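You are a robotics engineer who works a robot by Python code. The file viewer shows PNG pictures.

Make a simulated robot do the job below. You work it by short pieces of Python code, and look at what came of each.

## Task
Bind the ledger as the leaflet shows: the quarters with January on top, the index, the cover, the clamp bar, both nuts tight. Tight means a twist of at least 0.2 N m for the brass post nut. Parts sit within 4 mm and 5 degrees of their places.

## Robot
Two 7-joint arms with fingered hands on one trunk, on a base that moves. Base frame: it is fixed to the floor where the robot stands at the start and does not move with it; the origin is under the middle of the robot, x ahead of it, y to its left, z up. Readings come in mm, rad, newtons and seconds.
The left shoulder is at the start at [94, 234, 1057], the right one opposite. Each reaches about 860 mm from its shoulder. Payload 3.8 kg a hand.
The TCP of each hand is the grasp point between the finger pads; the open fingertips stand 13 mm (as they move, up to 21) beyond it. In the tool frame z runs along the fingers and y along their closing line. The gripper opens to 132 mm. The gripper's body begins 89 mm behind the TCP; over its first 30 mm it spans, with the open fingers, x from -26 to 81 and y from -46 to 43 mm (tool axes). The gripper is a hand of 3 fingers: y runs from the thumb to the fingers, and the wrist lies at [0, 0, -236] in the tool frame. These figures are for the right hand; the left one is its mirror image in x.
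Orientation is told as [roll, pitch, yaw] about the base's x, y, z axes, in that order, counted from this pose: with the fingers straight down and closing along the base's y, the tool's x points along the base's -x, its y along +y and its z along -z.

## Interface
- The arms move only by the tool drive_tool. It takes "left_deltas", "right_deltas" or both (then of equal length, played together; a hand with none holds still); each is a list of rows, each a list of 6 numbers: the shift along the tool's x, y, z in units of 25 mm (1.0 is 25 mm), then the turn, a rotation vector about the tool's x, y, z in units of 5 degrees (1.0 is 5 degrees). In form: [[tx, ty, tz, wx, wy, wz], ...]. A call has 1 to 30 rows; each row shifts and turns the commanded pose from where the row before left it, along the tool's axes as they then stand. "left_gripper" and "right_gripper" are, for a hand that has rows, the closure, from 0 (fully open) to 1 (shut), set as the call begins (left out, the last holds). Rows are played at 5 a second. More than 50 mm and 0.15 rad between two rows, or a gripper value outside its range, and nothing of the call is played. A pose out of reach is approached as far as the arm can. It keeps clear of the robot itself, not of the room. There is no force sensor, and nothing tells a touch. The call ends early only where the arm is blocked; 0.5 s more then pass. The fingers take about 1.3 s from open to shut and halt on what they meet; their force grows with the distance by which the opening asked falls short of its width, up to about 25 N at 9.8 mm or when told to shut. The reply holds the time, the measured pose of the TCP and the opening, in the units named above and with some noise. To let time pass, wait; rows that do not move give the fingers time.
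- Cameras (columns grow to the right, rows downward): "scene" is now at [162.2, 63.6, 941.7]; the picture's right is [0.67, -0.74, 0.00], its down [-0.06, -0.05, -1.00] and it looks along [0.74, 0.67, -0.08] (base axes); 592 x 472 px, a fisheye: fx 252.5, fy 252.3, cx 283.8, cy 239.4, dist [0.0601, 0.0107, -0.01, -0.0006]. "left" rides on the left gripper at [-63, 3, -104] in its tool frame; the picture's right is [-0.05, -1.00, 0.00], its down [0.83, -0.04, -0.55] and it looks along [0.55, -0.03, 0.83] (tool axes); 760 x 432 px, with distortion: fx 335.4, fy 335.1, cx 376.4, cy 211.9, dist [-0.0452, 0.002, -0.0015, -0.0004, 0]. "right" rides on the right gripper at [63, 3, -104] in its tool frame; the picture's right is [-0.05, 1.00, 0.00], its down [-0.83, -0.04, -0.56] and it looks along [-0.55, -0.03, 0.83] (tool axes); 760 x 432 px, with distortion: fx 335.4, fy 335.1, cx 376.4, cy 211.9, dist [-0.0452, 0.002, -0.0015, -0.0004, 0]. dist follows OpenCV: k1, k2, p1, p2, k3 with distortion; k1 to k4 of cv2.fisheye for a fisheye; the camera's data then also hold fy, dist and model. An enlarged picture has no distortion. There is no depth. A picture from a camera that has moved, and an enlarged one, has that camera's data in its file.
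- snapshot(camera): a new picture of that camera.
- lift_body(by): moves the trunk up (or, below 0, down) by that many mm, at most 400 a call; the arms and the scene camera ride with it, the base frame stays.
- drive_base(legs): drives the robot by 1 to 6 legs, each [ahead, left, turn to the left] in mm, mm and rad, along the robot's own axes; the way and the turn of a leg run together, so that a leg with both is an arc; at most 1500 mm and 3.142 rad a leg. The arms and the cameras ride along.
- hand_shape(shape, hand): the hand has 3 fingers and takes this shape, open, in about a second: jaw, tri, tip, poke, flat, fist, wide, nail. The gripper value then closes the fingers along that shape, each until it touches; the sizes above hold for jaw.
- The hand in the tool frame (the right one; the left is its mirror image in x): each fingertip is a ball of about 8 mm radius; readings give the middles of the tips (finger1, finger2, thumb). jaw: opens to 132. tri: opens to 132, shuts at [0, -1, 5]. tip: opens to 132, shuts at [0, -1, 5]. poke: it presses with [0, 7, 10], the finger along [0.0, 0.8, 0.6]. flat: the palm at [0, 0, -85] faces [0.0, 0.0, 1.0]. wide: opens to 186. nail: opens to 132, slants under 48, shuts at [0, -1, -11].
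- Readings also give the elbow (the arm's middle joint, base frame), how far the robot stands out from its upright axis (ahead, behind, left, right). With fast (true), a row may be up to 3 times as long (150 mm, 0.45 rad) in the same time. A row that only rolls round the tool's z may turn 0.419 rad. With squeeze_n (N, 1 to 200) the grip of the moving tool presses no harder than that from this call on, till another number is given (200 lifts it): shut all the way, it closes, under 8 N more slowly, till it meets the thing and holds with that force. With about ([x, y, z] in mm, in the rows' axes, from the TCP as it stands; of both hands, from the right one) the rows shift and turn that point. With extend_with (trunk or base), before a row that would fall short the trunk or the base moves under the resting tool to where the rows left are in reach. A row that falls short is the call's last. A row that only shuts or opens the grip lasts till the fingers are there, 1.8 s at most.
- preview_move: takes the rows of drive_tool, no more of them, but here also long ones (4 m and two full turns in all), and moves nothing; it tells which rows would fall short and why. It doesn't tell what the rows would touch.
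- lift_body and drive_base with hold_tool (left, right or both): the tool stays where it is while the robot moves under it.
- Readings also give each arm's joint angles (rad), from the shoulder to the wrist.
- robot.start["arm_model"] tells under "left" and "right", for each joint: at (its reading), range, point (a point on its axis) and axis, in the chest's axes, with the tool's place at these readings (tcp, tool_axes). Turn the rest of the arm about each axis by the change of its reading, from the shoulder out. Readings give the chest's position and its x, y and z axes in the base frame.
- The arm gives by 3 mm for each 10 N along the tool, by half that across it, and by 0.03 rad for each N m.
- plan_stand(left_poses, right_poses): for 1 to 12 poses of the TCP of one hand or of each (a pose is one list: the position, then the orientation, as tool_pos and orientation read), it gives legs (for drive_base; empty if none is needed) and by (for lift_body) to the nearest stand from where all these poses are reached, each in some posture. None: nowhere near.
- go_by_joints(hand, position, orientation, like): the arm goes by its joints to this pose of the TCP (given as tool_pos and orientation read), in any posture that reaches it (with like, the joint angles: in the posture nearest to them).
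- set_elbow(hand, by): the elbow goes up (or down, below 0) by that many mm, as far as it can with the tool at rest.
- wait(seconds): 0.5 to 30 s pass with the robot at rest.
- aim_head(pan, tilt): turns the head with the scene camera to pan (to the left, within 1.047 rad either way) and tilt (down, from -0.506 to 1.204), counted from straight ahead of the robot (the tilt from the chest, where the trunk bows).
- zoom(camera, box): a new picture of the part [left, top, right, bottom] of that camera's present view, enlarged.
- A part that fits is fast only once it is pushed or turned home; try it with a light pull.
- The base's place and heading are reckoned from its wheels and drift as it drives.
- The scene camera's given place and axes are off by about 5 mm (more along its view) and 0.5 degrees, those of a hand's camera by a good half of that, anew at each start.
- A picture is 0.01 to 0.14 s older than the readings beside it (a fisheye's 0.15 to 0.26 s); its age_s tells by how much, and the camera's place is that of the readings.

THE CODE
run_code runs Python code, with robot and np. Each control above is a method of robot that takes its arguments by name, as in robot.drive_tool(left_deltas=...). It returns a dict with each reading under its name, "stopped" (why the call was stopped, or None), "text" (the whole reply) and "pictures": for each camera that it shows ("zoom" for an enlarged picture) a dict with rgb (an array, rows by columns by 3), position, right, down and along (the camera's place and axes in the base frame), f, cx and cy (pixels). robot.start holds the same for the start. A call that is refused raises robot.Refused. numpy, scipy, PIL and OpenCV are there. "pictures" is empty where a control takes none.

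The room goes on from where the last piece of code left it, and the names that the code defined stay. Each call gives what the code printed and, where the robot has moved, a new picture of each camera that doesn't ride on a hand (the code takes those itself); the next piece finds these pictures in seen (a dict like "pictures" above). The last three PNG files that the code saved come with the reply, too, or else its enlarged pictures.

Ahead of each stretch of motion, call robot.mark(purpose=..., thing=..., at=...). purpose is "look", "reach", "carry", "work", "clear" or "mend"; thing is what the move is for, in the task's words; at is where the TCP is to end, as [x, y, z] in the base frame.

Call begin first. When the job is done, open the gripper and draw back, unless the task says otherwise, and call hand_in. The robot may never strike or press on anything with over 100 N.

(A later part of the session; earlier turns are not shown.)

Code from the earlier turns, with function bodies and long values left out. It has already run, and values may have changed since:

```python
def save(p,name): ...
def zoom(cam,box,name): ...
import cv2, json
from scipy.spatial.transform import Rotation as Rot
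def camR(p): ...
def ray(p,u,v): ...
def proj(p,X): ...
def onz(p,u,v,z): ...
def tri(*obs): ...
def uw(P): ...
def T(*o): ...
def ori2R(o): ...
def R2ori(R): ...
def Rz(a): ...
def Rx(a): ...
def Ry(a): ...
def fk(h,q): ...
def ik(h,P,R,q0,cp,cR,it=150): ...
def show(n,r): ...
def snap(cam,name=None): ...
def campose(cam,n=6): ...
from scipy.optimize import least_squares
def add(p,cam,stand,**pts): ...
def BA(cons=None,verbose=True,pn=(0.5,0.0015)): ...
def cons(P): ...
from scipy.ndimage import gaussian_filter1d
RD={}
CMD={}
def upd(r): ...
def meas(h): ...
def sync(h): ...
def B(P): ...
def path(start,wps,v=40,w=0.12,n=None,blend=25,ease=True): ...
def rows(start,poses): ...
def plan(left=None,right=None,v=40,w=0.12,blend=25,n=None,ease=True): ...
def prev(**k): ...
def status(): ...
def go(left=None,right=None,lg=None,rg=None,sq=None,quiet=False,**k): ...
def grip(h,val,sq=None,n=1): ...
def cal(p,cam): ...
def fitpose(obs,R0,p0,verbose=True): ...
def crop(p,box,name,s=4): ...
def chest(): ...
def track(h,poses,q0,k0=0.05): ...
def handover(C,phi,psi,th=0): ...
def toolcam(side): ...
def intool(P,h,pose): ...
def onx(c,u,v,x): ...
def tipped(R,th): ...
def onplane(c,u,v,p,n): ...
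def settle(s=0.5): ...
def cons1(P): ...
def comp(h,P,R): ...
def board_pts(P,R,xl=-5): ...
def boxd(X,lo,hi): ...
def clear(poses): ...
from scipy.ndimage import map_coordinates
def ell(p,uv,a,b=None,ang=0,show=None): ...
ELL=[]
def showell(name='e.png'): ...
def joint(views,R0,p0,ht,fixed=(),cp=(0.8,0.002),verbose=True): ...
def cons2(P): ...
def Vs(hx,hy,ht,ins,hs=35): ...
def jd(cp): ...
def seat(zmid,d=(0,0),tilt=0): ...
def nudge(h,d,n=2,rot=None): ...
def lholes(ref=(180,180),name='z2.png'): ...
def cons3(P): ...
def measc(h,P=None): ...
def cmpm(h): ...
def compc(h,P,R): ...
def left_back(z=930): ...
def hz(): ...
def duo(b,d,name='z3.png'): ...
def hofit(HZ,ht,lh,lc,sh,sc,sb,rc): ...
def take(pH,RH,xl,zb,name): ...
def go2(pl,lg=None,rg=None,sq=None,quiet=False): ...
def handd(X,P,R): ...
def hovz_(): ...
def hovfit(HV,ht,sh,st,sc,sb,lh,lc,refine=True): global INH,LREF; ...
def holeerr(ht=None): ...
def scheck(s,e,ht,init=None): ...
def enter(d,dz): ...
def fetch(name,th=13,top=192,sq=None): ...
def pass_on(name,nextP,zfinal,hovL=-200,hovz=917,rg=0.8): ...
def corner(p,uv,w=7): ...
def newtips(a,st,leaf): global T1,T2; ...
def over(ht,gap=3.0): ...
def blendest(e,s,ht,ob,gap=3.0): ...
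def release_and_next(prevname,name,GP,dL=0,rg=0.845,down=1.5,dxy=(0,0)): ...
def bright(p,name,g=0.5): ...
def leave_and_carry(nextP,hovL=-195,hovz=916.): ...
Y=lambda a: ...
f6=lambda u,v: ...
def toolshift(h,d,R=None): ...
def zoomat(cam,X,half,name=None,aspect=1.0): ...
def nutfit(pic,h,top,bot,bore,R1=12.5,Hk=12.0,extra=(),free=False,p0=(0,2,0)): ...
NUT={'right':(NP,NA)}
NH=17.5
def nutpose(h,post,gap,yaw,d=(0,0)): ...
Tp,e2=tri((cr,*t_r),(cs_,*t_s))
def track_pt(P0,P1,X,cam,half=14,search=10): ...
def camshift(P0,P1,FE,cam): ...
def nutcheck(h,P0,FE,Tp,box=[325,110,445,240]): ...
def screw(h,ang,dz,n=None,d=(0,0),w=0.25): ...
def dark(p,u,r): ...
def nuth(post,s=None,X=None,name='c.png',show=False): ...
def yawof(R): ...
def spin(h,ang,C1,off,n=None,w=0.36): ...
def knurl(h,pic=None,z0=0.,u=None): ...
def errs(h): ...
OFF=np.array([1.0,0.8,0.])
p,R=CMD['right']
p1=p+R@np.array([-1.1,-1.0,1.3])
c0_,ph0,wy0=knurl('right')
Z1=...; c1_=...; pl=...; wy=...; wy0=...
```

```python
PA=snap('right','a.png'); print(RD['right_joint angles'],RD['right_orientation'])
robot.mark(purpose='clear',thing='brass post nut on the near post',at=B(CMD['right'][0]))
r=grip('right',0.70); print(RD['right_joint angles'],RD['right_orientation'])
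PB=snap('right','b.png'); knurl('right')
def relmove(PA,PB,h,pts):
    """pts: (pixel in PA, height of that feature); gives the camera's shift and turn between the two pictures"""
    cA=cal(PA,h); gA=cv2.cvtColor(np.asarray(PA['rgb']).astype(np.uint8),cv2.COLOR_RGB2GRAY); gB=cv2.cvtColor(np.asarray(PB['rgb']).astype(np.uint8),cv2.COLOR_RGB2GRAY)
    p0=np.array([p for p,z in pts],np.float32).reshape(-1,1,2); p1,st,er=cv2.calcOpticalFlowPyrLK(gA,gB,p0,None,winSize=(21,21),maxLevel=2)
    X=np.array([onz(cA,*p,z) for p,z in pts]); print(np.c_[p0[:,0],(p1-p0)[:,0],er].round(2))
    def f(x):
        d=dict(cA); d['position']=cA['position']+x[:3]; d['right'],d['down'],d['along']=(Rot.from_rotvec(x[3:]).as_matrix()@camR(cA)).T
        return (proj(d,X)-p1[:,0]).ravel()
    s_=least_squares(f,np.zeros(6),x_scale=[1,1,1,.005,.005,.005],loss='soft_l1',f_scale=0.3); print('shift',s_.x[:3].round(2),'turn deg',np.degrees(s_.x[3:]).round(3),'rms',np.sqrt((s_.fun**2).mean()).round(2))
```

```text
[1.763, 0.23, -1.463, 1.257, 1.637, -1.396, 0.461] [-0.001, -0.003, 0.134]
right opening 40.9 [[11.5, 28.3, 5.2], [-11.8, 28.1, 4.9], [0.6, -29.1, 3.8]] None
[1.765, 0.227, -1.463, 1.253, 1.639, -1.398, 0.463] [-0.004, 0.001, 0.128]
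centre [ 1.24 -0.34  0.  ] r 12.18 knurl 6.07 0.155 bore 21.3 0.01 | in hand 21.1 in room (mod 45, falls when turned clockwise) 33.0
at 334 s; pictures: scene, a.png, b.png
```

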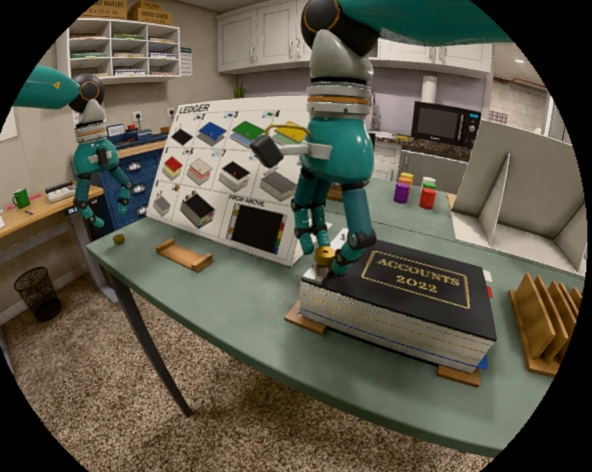

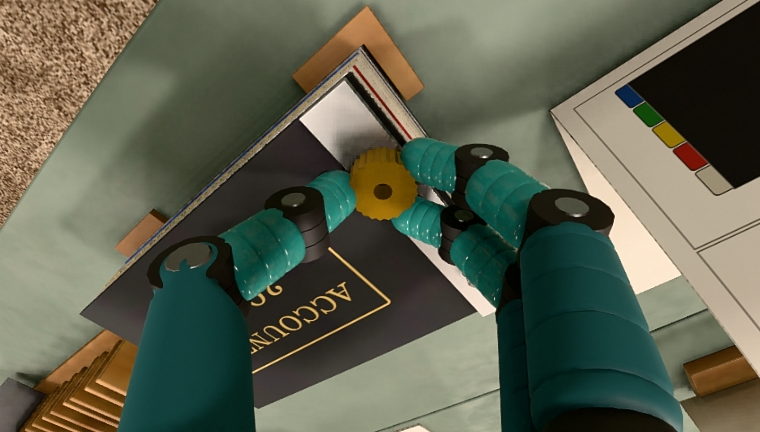

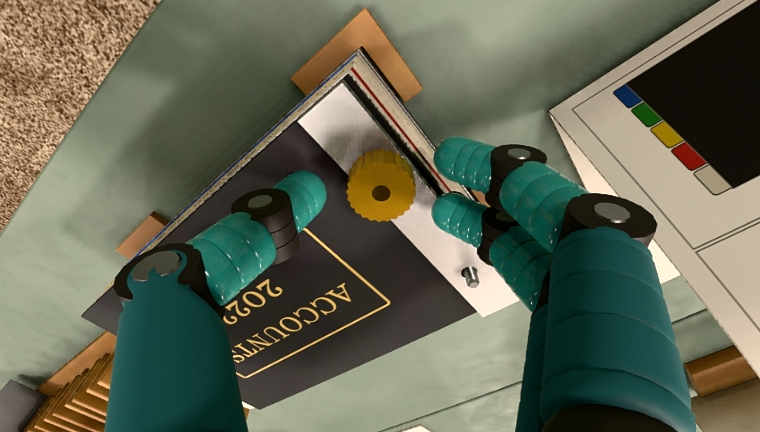

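```python
relmove(PA,PB,'right',[((367,8),825),((294,76),825),((423,87),825),((154,210),825),((117,249),825),((551,110),826),((628,90),840),((660,127),840),((694,160),840),((720,190),840),((40,60),0),((80,30),0),((20,140),0),((684,368),825),((35,388),825),((696,250),840)])
relmove(PA,PB,'right',[((389,303),885.3),((345,292),885.3),((300,118),890),((345,78),890),((82,314),885.3),((257,406),885.3),((478,311),885.3),((300,330),885.3),((270,348),885.3)])
```

```text
[[367.     8.    -1.89   2.11   8.87]
 [294.    76.    -1.04   2.35   4.02]
 [423.    87.    -1.2    2.23   6.3 ]
 [154.   210.     0.87   2.26   6.02]
 [117.   249.     0.32 -14.22   7.86]
 [551.   110.    -1.54   0.34   8.39]
 [628.    90.    -1.61   0.12   3.28]
 [660.   127.    -1.63  -0.13   5.82]
 [694.   160.    -1.63  -0.37   4.33]
 [720.   190.    -1.5   -0.38   8.97]
 [ 40.    60.     0.98   2.74   8.02]
 [ 80.    30.     0.6    2.6    8.68]
 [ 20.   140.     1.45   2.5   11.07]
 [684.   368.     1.96  -0.69  10.  ]
 [ 35.   388.     2.28   1.83   4.33]
 [696.   250.    -1.29  -0.26   9.51]]
shift [-0.03  1.06  0.42] turn deg [ 0.081  0.042 -0.309] rms 2.88
[[389.   303.    -0.29   0.86   3.46]
 [345.   292.    -0.23   1.     5.6 ]
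 [300.   118.    -1.57   2.35  12.15]
 [345.    78.    -2.05   2.4   13.43]
 [ 82.   314.     1.59   1.93   7.74]
 [257.   406.   -11.35  -4.78  25.17]
 [478.   311.     0.55 -30.45  40.68]
 [300.   330.     0.21   1.11   4.06]
 [270.   348.   -18.31  11.28  28.86]]
shift [-0.37  1.13 -0.6 ] turn deg [-0.076 -0.199 -0.279] rms 9.4
at 334 s; pictures: none, as the robot has not moved
```

```python
PL=snap('left','a.png'); zl=zoomat('left',np.array([379.5,358.1,835]),45,'b.png',aspect=1.3)
pm,Rm=measc('left',PL); print(pm.round(1),np.degrees(Rot.from_matrix(Rm@Y(1.57).T).as_rotvec()).round(2))
print(proj(cal(zl,'left'),[379.5,358.1,837.5]))
sN=zoomat('scene',np.array([379.5,358.1,832]),16,'c.png')
```

```text
[375.4 356.3 890.5] [ 0.21 -0.2   0.32]
[[383.266 228.307]]
at 334 s; pictures: a.png, b.png, c.png
```

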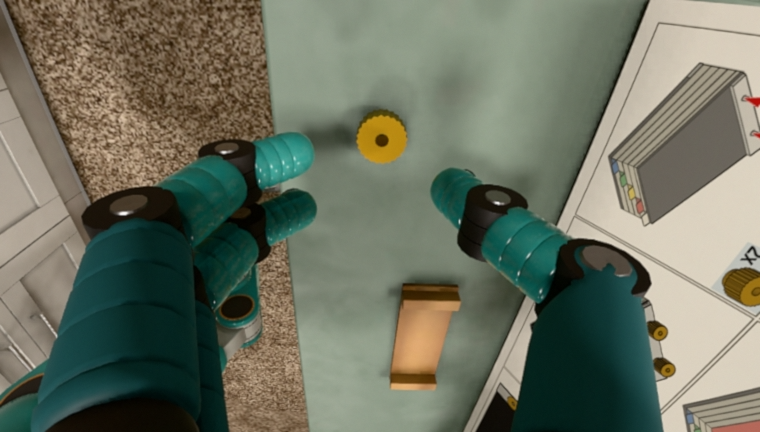

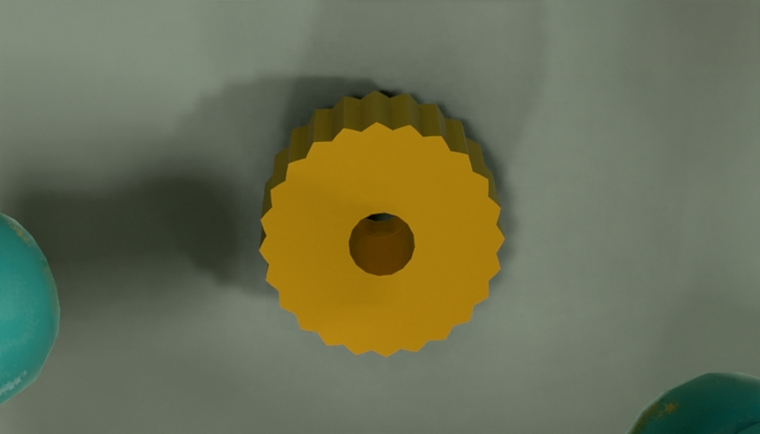

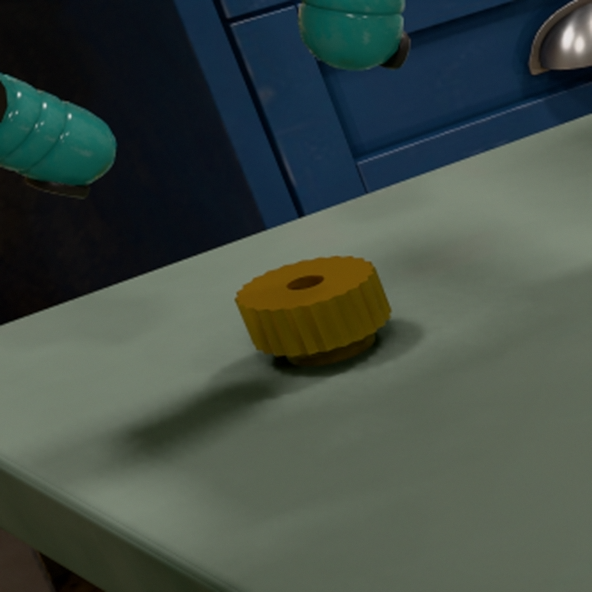

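```python
def nutsee(h,z0,u=None,half=45,name='b.png',Xt=None):
    """nut top centre in the tool frame, its height found from the knurl's size"""
    P=snap(h); pm,Rm=measc(h,P); Xt=np.array([0,0.8,z0]) if Xt is None else Xt
    pic=zoomat(h,pm+Rm@Xt,half,name,aspect=1.3); pm,Rm=measc(h,pic); ct=intool(pic,h,(pm,Rm)); im=np.asarray(pic['rgb']).astype(np.float32)
    sc=pic['f']/np.linalg.norm(Xt-ct['position']); u0=proj(ct,Xt)[0]; w_=int(7*sc)
    S=cv2.GaussianBlur(im[...,0],(0,0),1.3*sc)-cv2.GaussianBlur(im[...,0],(0,0),4.5*sc); x0,y0=int(u0[0]),int(u0[1]); w=S[y0-w_:y0+w_+1,x0-w_:x0+w_+1]; j=np.unravel_index(w.argmin(),w.shape)
    b=ell(pic,(x0-w_+j[1],y0-w_+j[0]),3.35*sc,3.0*sc); b=ell(pic,b,3.35*sc,3.0*sc); o,d=ray(ct,*b); th=np.radians(np.arange(0,360,0.5)); ELL.clear()
    G=[cv2.GaussianBlur(im[...,k],(0,0),0.7) for k in range(3)]
    for it in range(3):
        C=o+d*(z0-o[2])/d[2]; rr=np.linspace(10.6,13.2,80); X=C+np.stack([np.outer(np.cos(th),rr),np.outer(np.sin(th),rr),np.zeros((len(th),80))],-1).reshape(-1,3)
        U=proj(ct,X); V=np.stack([map_coordinates(g,[U[:,1],U[:,0]],order=1,mode='nearest') for g in G],-1).reshape(len(th),80,3)
        e=rr[gaussian_filter1d(np.linalg.norm(np.gradient(V,axis=1),axis=2),2,axis=1).argmax(1)]; r=np.mean(np.sort(e)[180:540])
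        z0=o[2]+(z0-o[2])*12.03/r
    C=o+d*(z0-o[2])/d[2]; print('nut top in tool',C.round(2),'bore px',np.round(b,1),'W',(pm+Rm@C).round(1)); return C
C2=nutsee('left',53.)
q=RD['left_joint angles']
for yw in (3.3,2.0,0.5,-1,-2.3):
    pl=path(CMD['left'],[(np.array([400,200,950.]),Y(2.2)),(np.array([430,-20,960.]),Y(3.0)),(np.array([505,-71,940.]),Y(3.3)),(np.array([505,-71,908.]),Y(3.3))]+[(np.array([505,-71,908.]),Y(y)) for y in np.linspace(3.3,yw,8)[1:]],ease=False,blend=0)
    o=track('left',pl,q); print(yw,o[0].round(2),np.round(o[1],2),np.round(o[2],2),o[3].round(0))
```

```text
nut top in tool [-0.23 -3.77 52.24] bore px [429.5 224.7] W [379.4 356.7 838.2]
3.3 [ 1.5   0.77 -1.26  1.52 -1.64  1.51  2.75] 0.0 0.25 [ 325.  167. 1165.]
2.0 [ 1.59  0.79 -1.41  1.52 -1.54  1.4   1.45] 0.0 0.25 [ 327.  164. 1193.]
0.5 [ 1.64  0.8  -1.48  1.52 -1.5   1.36 -0.05] 0.0 0.25 [ 328.  162. 1205.]
-1 [ 1.65  0.8  -1.51  1.52 -1.49  1.34 -1.55] 0.0 0.25 [ 328.  161. 1209.]
-2.3 [ 1.65  0.8  -1.5   1.52 -1.49  1.35 -2.85] 0.0 0.15 [ 328.  161. 1208.]
at 334 s; pictures: b.png
```

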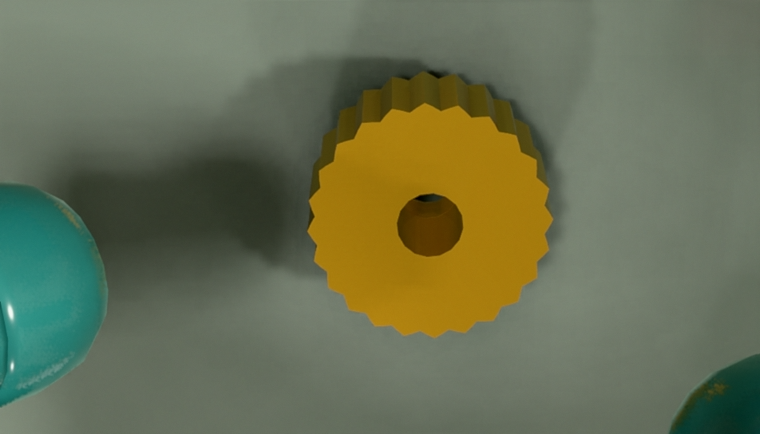

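```python
p,R=CMD['left']; pL=p+R@np.array([-0.4,-4.5,48.0])
pr,Rr=CMD['right']
wr=[(pr+[0,0,55],Rr),(np.array([400,-330,1000.]),Y(-0.2))]
plR=path(CMD['right'],wr,v=35,w=0.12,blend=30); plL=path(CMD['left'],[(p+R@np.array([-0.4,-4.5,25.0]),R),(pL,R)],n=8,blend=10)
print(len(plR)); r=robot.preview_move(right_deltas=rows(CMD['right'],plR)); print(r['text'][:300]); print(track('right',plR,RD['right_joint angles']))
if r['text'].startswith('every row'):
    robot.mark(purpose='reach',thing='second brass post nut',at=B(pL))
    go2({'left':[CMD['left']]*(len(plR)-8)+plL,'right':plR}); settle()
    C2=nutsee('left',4.); PL=snap('left','a.png'); sN=zoomat('scene',np.array([379.5,358.1,832]),16,'c.png')
```

```text
12
every row is in reach
right fingertips at the last pose, as now bent (base frame): [[491.0, 51.0, 1001.0], [511.0, 64.0, 1000.0], [531.0, 9.0, 1002.0]]
(array([ 1.755,  1.096, -1.391,  2.053,  1.762, -1.453, -0.02 ]), np.float64(1.530555893832145e-13), np.float64(0.4599322043512708), array([ 307.122, -612.72 , 1265.685]), np.float64(0.12399059537323986), np.float64(1.4041737155519085))
t 336.4 rows 12
left [380.6 357.5 839.5] err [-3.9 -0.9  2.5] [ 0.34 -0.11  0.34] open 42.9 q [0.712, 1.569, -0.89, 1.518, -1.518, 1.206, 0.108]
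right [ 396.7 -328.8 1005.2] err [-3.3  1.2  5.2] [-0.03  0.42 -0.69] open 40.5 q [1.707, 1.084, -1.319, 2.049, 1.756, -1.506, 0.003]
nut top in tool [-0.44  2.16  2.55] bore px [366. 223.] W [379.1 356.9 837.4]
at 337 s; pictures: scene, b.png, a.png, c.png
```

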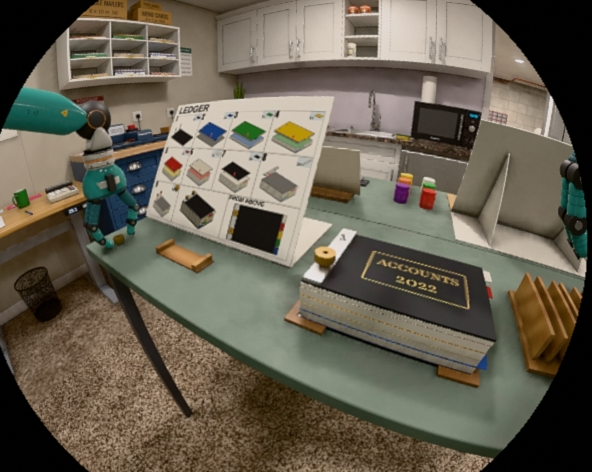

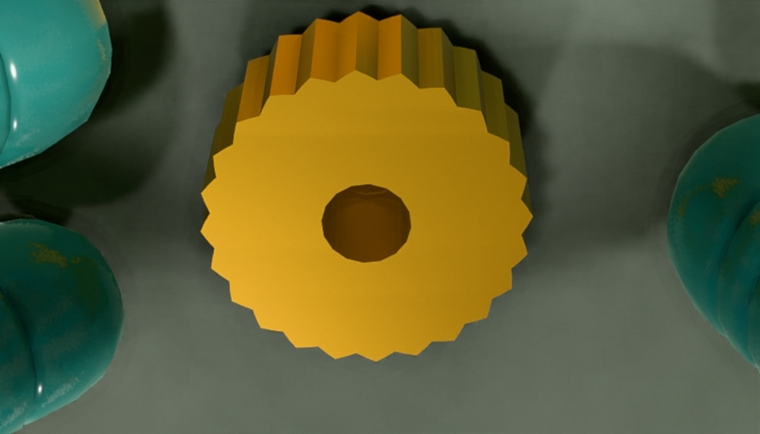

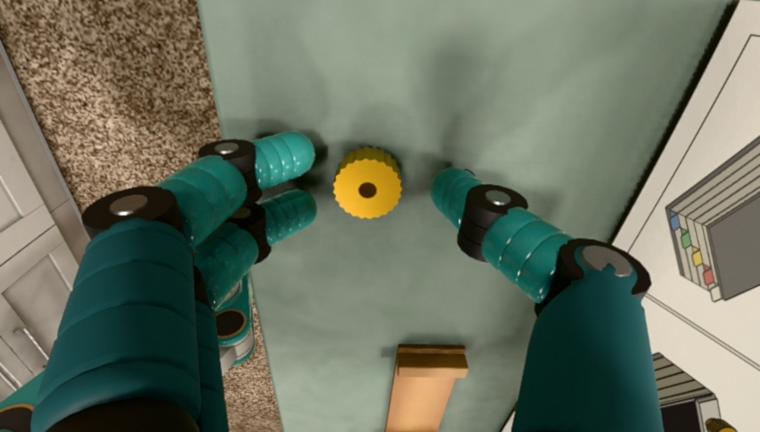

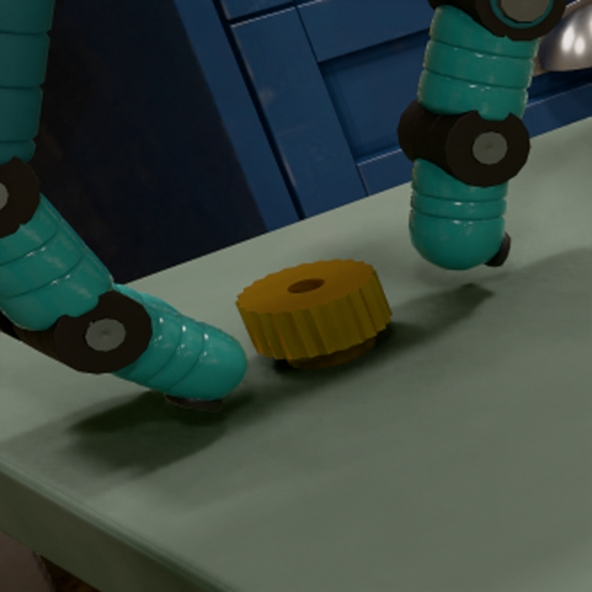

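```python
p,R=CMD['left']; p1=p+R@np.array([-0.4,1.1,2.9])
robot.mark(purpose='reach',thing='second brass post nut',at=B(p1))
go2({'left':[(p+(p1-p)*0.7,R),(p1,R)]},quiet=True)
r=grip('left',1.0,sq=12)
C2=nutsee('left',0.); PL=snap('left','a.png'); sN=zoomat('scene',np.array([379.5,358.1,832]),16,'c.png')
```

```text
left opening 20.3 [[-12.1, 13.8, 5.3], [12.1, 15.9, 4.7], [0.1, -21.0, 4.2]] None
nut top in tool [ 0.32 -0.42 -0.46] bore px [399.9 229.7] W [380.7 358.2 836.9]
at 339 s; pictures: scene, b.png, a.png, c.png
```

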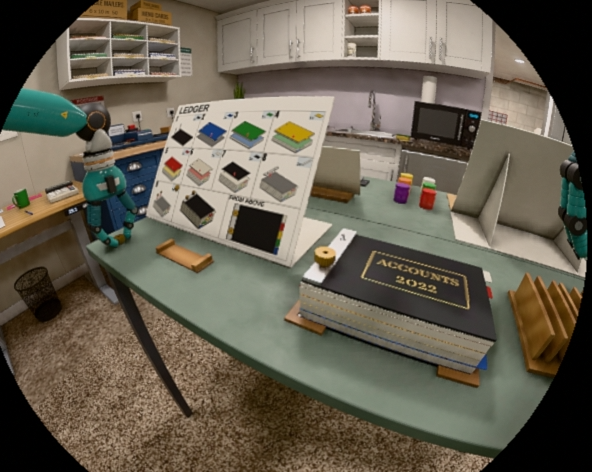

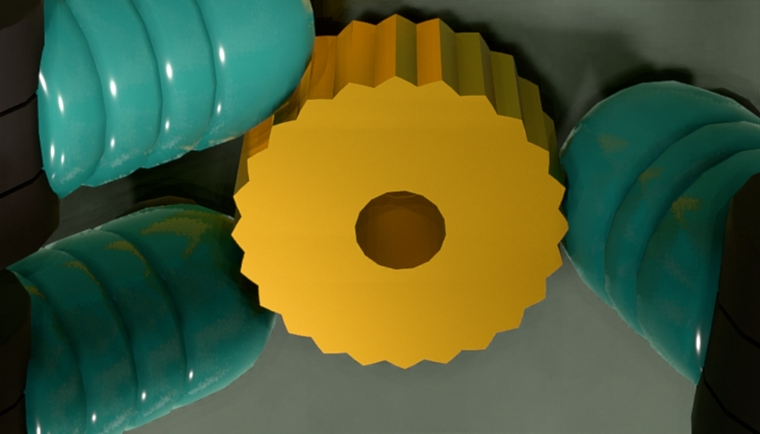

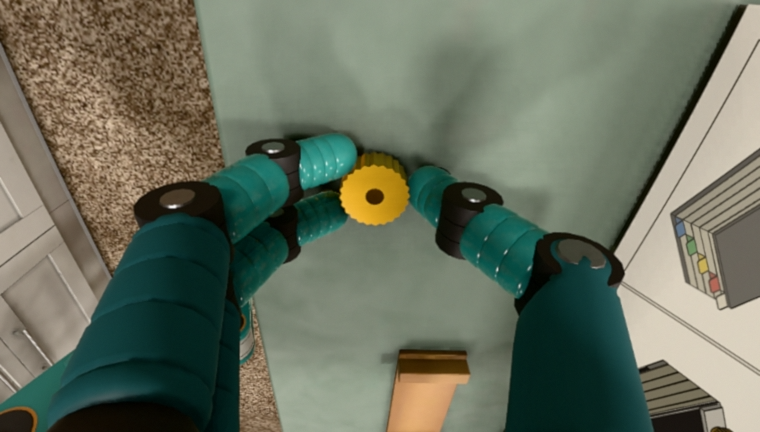

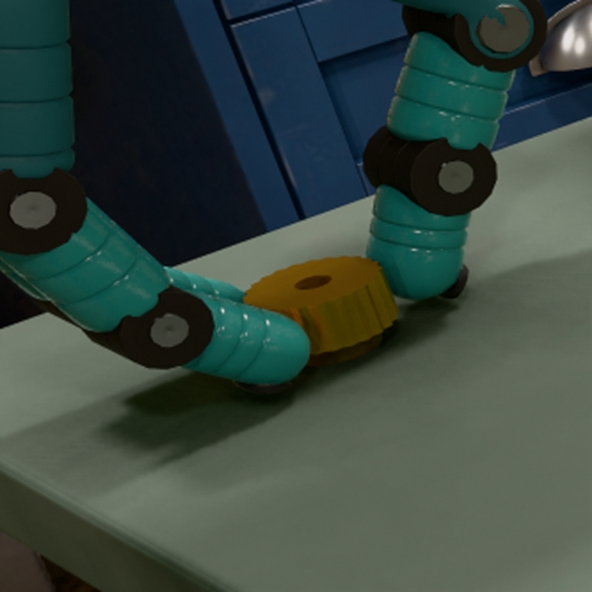

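```python
ct=intool(PL,'left',measc('left',PL))
def onx(c,uv,x):
    o,d=ray(c,*uv); return o+d*(x-o[0])/d[0]
for nm,uv,x in (('finger pin open',(228,149),-22.5),('finger pin shut',(272,147),-22.5),('thumb pin open',(494,197),-11),('thumb pin shut',(475,193),-11),('finger disc edge a',(199,152),-22.5),('finger disc edge b',(257,147),-22.5),('finger mid pin open',(127,205),-24),('thumb mid pin open',(608,258),-13)):
    print(nm,onx(ct,uv,x).round(1))
sT=zoomat('scene',np.array([470,-71,900]),24,'a.png'); c=cal(sT,'scene'); u=proj(c,[505.3,-70.9,898.4])[0]; print(u)
b=ell(sT,u,11,5); showell(); print(b,onz(c,*b,898.5).round(2))
```

```text
finger pin open [-22.5  40.7 -16.8]
finger pin shut [-22.5  29.4 -14.2]
thumb pin open [-11.  -35.5 -16.8]
thumb pin shut [-11.  -30.2 -14.9]
finger disc edge a [-22.5  47.5 -19.6]
finger disc edge b [-22.5  33.4 -14.6]
finger mid pin open [-24.   48.4 -48.7]
thumb mid pin open [-13.  -53.  -45.9]
[366.881 216.044]
(360.67132568359375, 216.90321350097656) [504.31 -70.19 898.5 ]
at 339 s; pictures: a.png, e.png
```

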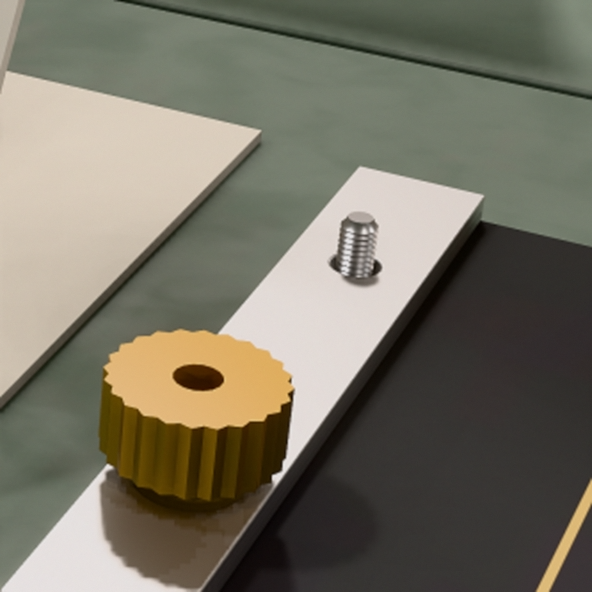

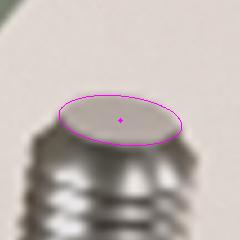

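```python
p,R=CMD['left']; T2n=np.array([504.4,-70.3,898.5])
pl0=[(p+[0,0,dz],R) for dz in (0,2,7)]
pl=pl0+path(pl0[-1],[(p+[0,-10,45],Y(1.68)),(np.array([405,220,940.]),Y(2.2)),(np.array([435,10,965.]),Y(2.95)),(np.array([507,-70.3,944.]),Y(3.3))],v=34,w=0.125,blend=45)
print(len(pl),np.array([x[0] for x in pl]).round(0)[::2].tolist())
r=robot.preview_move(left_deltas=rows(CMD['left'],pl)); print(r['text'][:300])
if r['text'].startswith('every row'):
    robot.mark(purpose='carry',thing='second brass post nut',at=B(pl[-1][0]))
    go2({'left':pl}); settle(); print(RD['left_fingertips'])
    LP=snap('left','a.png'); C2=nutsee('left',0.); sp=zoomat('scene',T2n+[0,0,20],28,'c.png')
```

```text
20 [[383.0, 359.0, 834.0], [383.0, 359.0, 841.0], [385.0, 344.0, 873.0], [393.0, 291.0, 907.0], [403.0, 231.0, 933.0], [413.0, 167.0, 946.0], [422.0, 102.0, 954.0], [432.0, 37.0, 961.0], [461.0, -18.0, 957.0], [499.0, -62.0, 946.0]]
every row is in reach
left fingertips at the last pose, as now bent (base frame): [[422.0, 280.0, 941.0], [438.0, 298.0, 941.0], [401.0, 310.0, 942.0]]
t 343.8 rows 20
left [506.8 -73.  942.6] err [-0.2 -2.7 -1.4] [0.06 0.01 0.47] open 18.2 q [1.407, 0.712, -1.002, 1.513, -1.747, 1.723, 2.744]
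right [ 396.8 -328.5 1005.2] err [-3.2  1.5  5.2] [-0.1   0.37 -0.17] open 40.5 q [1.709, 1.082, -1.318, 2.051, 1.758, -1.506, -0.005]
[[-11.3, 13.1, 3.9], [11.9, 14.5, 4.4], [-0.2, -17.7, 4.1]]
nut top in tool [1.44 0.45 0.3 ] bore px [387.6 236.9] W [508.8 -74.1 943.3]
at 344 s; pictures: scene, a.png, b.png, c.png
```

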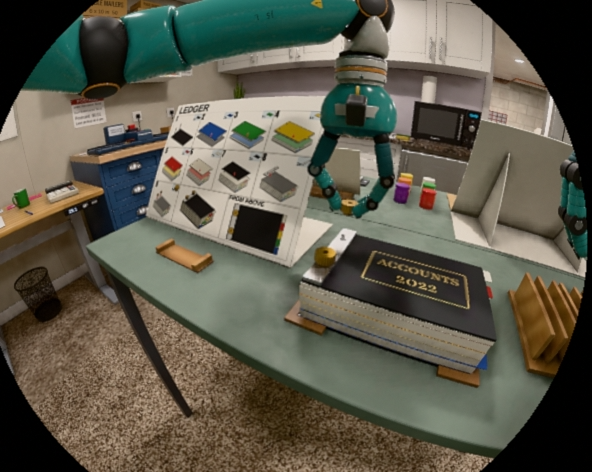

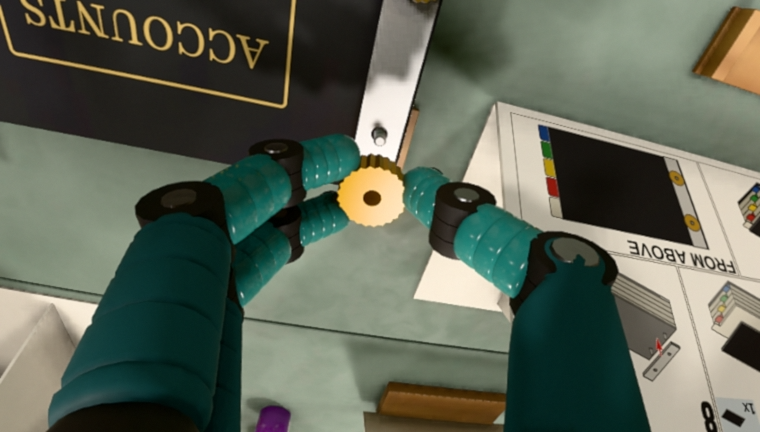

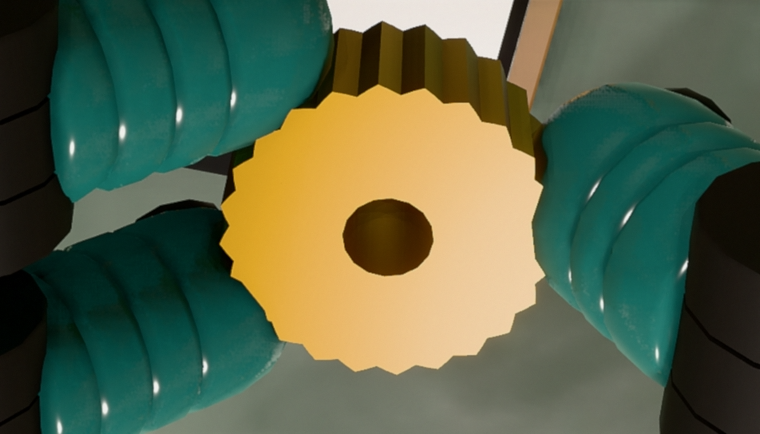

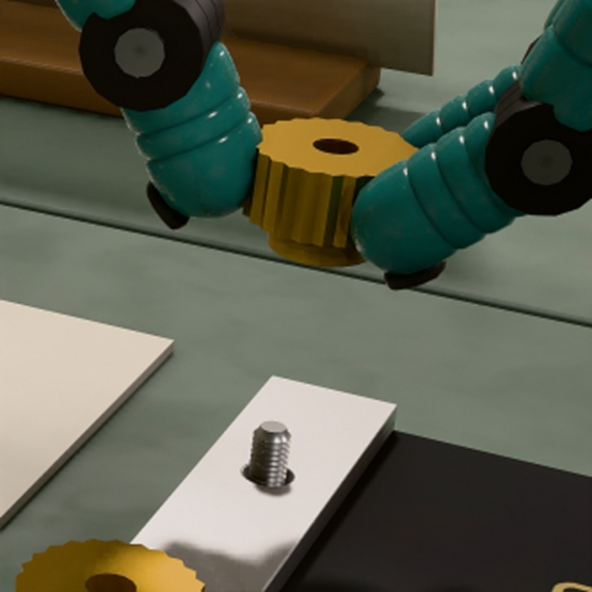

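```python
pm,Rm=measc('left',LP); lp=zoomat('left',pm+Rm@[0,0.8,0],45,'b.png',aspect=1.3)
top=[(379,85),(423,88),(466,103),(502,128),(333,92),(290,110),(253,138),(220,210),(219,243),(230,276),(275,341),(312,360),(354,371),(398,374),(442,368),(482,353),(514,331),(537,305),(545,275)]
bot=[(384,21),(424,25),(463,38),(499,60)]
NPl,NAl,_=nutfit(lp,'left',top,bot,(387.6,236.9),R1=12.25,Hk=11.7,p0=(1.4,0.5,0.3))
print(NPl,NAl,'axis in W',(Rm@NAl).round(3))
lq=zoom('left',[325,110,435,240],'a.png')
cl_=cal(lq,'left'); cs_=cal(sp,'scene'); print(proj(cl_,T2n),proj(cs_,T2n))
```

```text
k [ 12. -11. -10.  -9.  11.  10.   9.   7.   6.   5.   3.   2.   1.   0.  -1.  -2.  -3.  -4.  -5.] [np.float64(12.0), np.float64(-11.0), np.float64(-10.0), np.float64(-9.0)] rms 2.55 max 7.3
top centre [ 0.97  0.49 -0.62] tilt deg [0.91 1.02] +- [0.29 0.27] []
[ 0.966  0.492 -0.617] [ 0.018 -0.016  1.   ] axis in W [ 0.019  0.021 -1.   ]
a.png 3.32 times; it has an f, cx and cy of its own (434, 760, 3) 1115.2 367.8 340.5
[[389.315 106.126]] [[273.579 425.962]]
at 344 s; pictures: b.png, a.png
```

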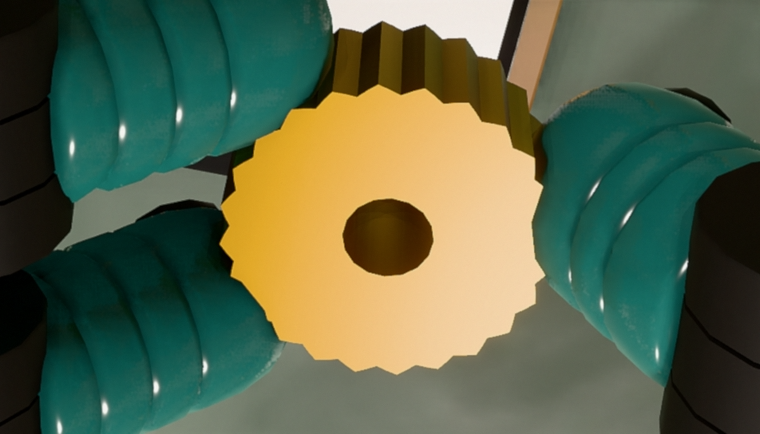

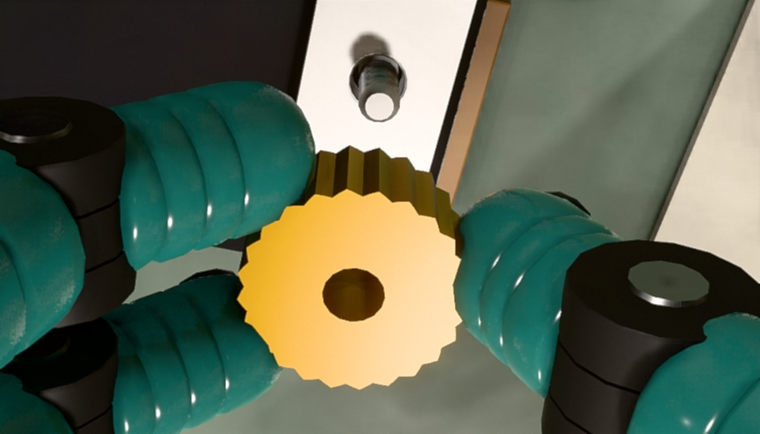

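```python
def nutfit2(pic,h,top,bot,bore,R1=12.25,Hk=11.7,z0=0.):
    pm,Rm=measc(h,pic); c=intool(pic,h,(pm,Rm)); top=np.array([corner(pic,uv,4) for uv in top]); bot=np.array([corner(pic,uv,4) for uv in bot])
    def model(x,z):
        a=x[5]+np.radians(15)*np.arange(24); return proj(c,x[:3]+np.stack([R1*np.cos(a),R1*np.sin(a),np.full(24,z)],1)@Rot.from_rotvec([x[3],x[4],0]).as_matrix().T)
    def near(M,U): return np.array([M[np.linalg.norm(M-u,axis=1).argmin()]-u for u in U])
    f=lambda x: np.r_[near(model(x,0),top).ravel(),near(model(x,x[6]),bot).ravel(),proj(c,x[:3])[0]-bore,(x[6]-Hk)/0.15]
    o,d=ray(c,*bore); P0=o+d*(z0-o[2])/d[2]
    s_=min((least_squares(f,np.r_[P0,0,0,ph,Hk],x_scale=[1,1,1,.02,.02,.02,1],loss='cauchy') for ph in np.radians([0,4,8,12])),key=lambda s_:s_.cost)
    x=s_.x; print(s_.fun[:-1].reshape(-1,2).round(1).tolist()); print(x[:3].round(2),np.degrees(x[3:5]).round(2),x[6].round(2)); return x[:3],Rot.from_rotvec([x[3],x[4],0]).as_matrix()[:,2]
NPl,NAl=nutfit2(lp,'left',top,bot,(387.6,236.9))
t1=ell(lq,(379,106),14,14); t2=ell(sp,(272,427),13,5); b1=ell(lq,(353,294),31,27); b2=ell(sp,(335,146),23,8); showell()
Tq,e=tri((cl_,*t1),(cs_,*t2)); Bq,e2=tri((cl_,*b1),(cs_,*b2)); print('tip',Tq.round(2),e.round(2),'bore',Bq.round(2),e2.round(2))
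print('bore in tool',(Rm.T@(Bq-pm)).round(2),'axis W',(Rm@NAl).round(3),'bottom - tip',(Bq+Rm@NAl*NH-Tq).round(2))
```

```text
[[0.2, 0.1], [0.2, 0.0], [-0.1, -0.2], [-0.1, -0.2], [0.2, -0.0], [-1.3, 0.4], [1.1, -4.3], [-1.7, -5.2], [0.5, 0.0], [-0.2, 4.4], [4.4, -1.3], [0.4, 0.1], [0.2, -0.2], [0.1, -0.3], [-4.4, 0.3], [-6.1, 1.0], [-5.0, 0.7], [-0.2, -0.3], [6.3, -6.4], [-0.5, -0.2], [-0.1, -0.2], [-0.1, -0.3], [3.1, 0.8], [0.0, 0.5]]
[ 0.15  0.48 -1.95] [ 0.57 -0.38] 10.65
tip [504.68 -70.88 898.39] [0.72 0.72] bore [507.98 -73.61 944.29] [0.68 0.68]
bore in tool [ 0.73 -0.19 -0.73] axis W [-0.004  0.011 -1.   ] bottom - tip [ 3.22 -2.54 28.4 ]
at 344 s; pictures: e.png
```

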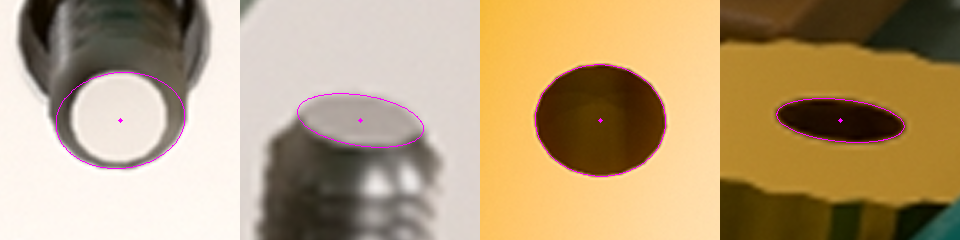

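```python
NUT['left']=(Rm.T@(Bq-pm),np.array([0.005,-0.013,1.]))
cLP=cal(LP,'left'); FEL=[onz(cLP,285,106,885.3),onz(cLP,497,103,825),onz(cLP,262,42,885.3),onz(cLP,197,42,885.3),onz(cLP,140,25,885.3),onz(cLP,415,299,826)]
p,R=CMD['left']; p1=p+[-3.3,2.45,-24.9]
robot.mark(purpose='carry',thing='second brass post nut',at=B(p1))
go2({'left':path(CMD['left'],[(p+[-3.3,2.45,-12],R),(p1,R)],n=5,blend=8)}); settle()
off=nutcheck('left',LP,FEL,Tq,box=[315,130,435,260])
```

```text
t 345.6 rows 5
left [504.5 -69.1 921.1] err [ 0.8 -1.3  2. ] [ 0.07 -0.1   0.35] open 18.2 q [1.368, 0.717, -1.018, 1.525, -1.775, 1.688, 2.737]
right [ 396.8 -328.7 1005.1] err [-3.2  1.3  5.1] [-0.1   0.37 -0.17] open 40.5 q [1.709, 1.084, -1.318, 2.051, 1.758, -1.506, -0.005]
[261.5 124.1] [2.75 0.5 ] 0.93
[499.6 114.8] [1.5 1. ] 0.99
[232.5  53.3] [3.   0.25] 0.99
[159.2  53.7] [3. 0.] 1.0
[94.3 35. ] [2.75 0.  ] 0.99
[412.1 318.3] [1.   0.25] 1.0
shift [ 0.11 -1.2  -0.04 -0.04  0.32  1.09] res [-0.4 -0.5  0.6 -1.1  0.1  0.3 -0.3  0.6  0.4  0.1 -0.5  0.3]
ray gap [0.77 0.77] bottom - tip [1.14 1.27 6.22] in tool [ 0.71 -0.28 -0.69] px [369.9 227.5]
at 346 s; pictures: scene, z2.png, e.png, z1.png
```

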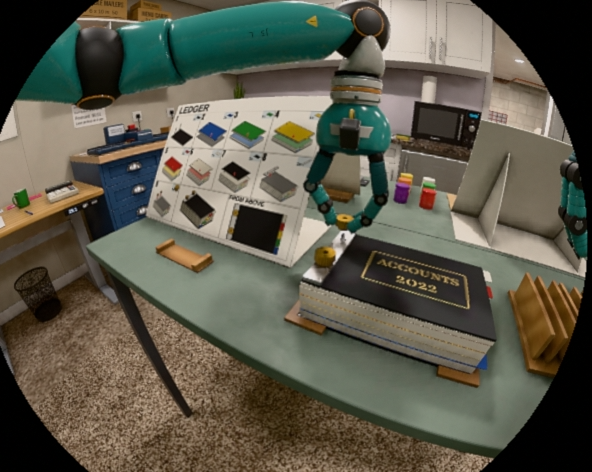

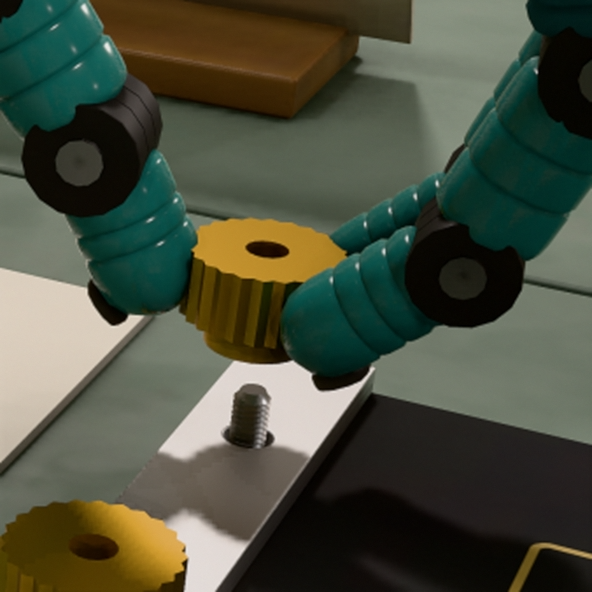

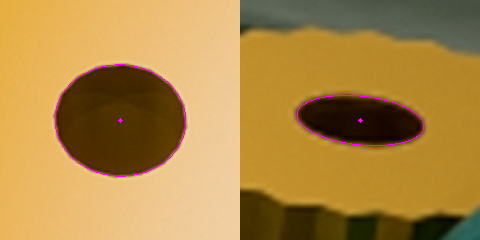

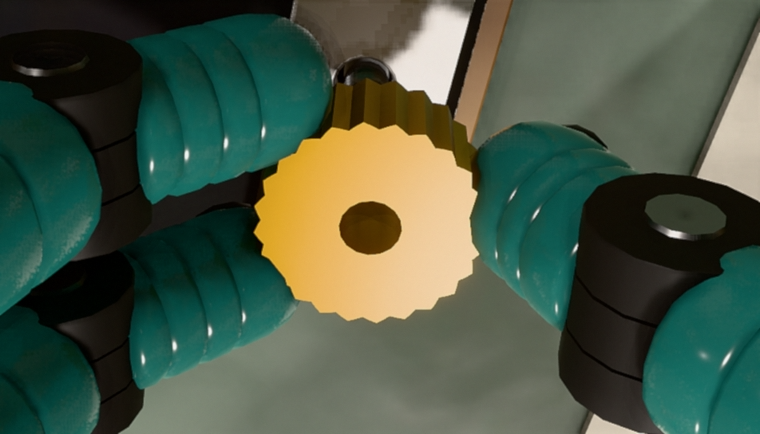

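```python
nudge('left',[-1.1,-1.2,-4.4]); settle()
off=nutcheck('left',LP,FEL,Tq,box=[315,130,435,260])
s=zoomat('scene',Tq+[0,0,5],20,'z2.png'); print(proj(cal(s,'scene'),Tq))
```

```text
[262.3 132.5] [ 0.75 -1.75] 0.93
[502.4 120.5] [ 0.75 -0.5 ] 0.99
[232.8  61.4] [ 0.75 -2.25] 1.0
[158.4  61.7] [ 0.5 -2.5] 0.99
[92.3 42.9] [ 0.25 -2.5 ] 0.99
[413.4 323.1] [0.25 0.  ] 1.0
shift [ 0.93 -0.28  0.   -0.31  0.77  1.08] res [-0.4  0.1  0.5 -0.8  0.1  0.2 -0.1  0.6  0.1 -0.1 -0.2 -0.4]
ray gap [0.72 0.72] bottom - tip [-0.01  0.63  2.47] in tool [ 0.74 -0.24 -0.65] px [369.9 227.5]
[[292.587 333.915]]
at 347 s; pictures: scene, e.png, z1.png, z2.png
```

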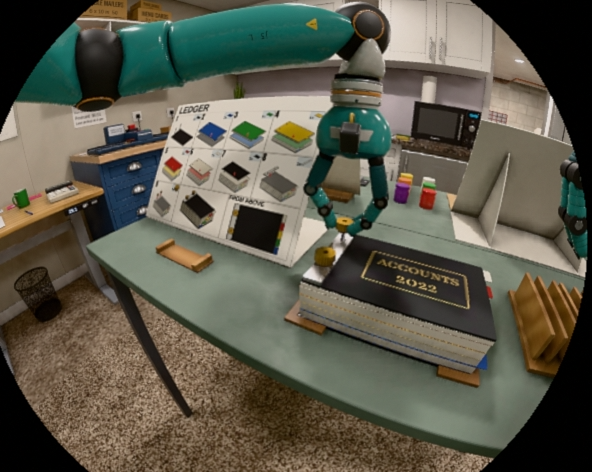

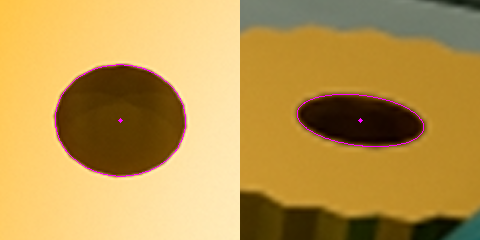

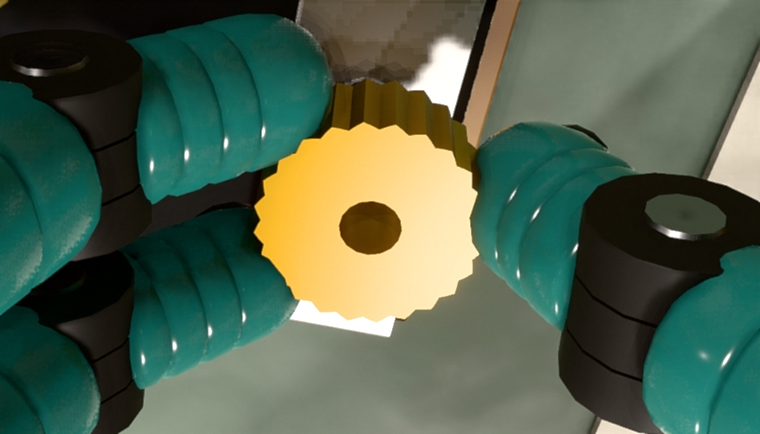

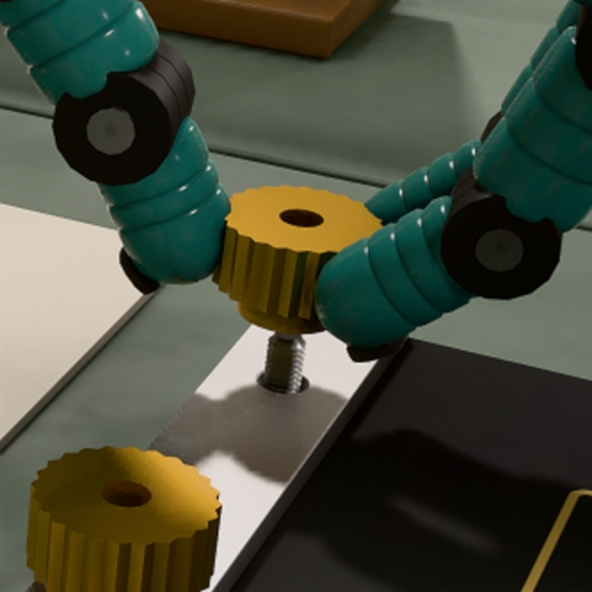

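```python
p,R=CMD['left']
go2({'left':[(p+[0,-0.5,-1.5],R),(p+[0,-0.6,-3.5],R),(p+[0,-0.6,-5.5],R),(p+[0,-0.6,-7.0],R)]}); settle()
off=nutcheck('left',LP,FEL,Tq,box=[315,130,435,260])
```

```text
t 348.6 rows 4
left [503.1 -70.2 908.9] err [ 0.5 -0.5  1.2] [ 0.02 -0.11  0.35] open 18.1 q [1.351, 0.712, -1.028, 1.529, -1.791, 1.669, 2.74]
right [ 396.8 -328.7 1005.1] err [-3.2  1.3  5.1] [-0.1   0.37 -0.17] open 40.5 q [1.709, 1.084, -1.318, 2.051, 1.758, -1.506, -0.005]
[254.7 137.6] [4.5  0.25] 0.82
[506.4 123.7] [2.25 1.25] 0.99
[222.5  62.7] [5.5 1. ] 0.99
[143.6  63.2] [5.5  0.75] 0.99
[73.5 43.4] [6. 1.] 0.99
[413.8 330.5] [1.25 0.  ] 1.0
shift [-0.14 -1.59  0.56 -0.54  0.24  0.98] res [ 0.   1.1 -0.3 -1.1 -0.6  0.1  0.4  0.3  0.  -0.8  0.4  0.2]
ray gap [0.78 0.78] bottom - tip [-0.2   0.24 -5.44] in tool [ 0.8  -0.47 -0.47] px [371.5 227.2]
at 349 s; pictures: scene, z2.png, e.png, z1.png
```

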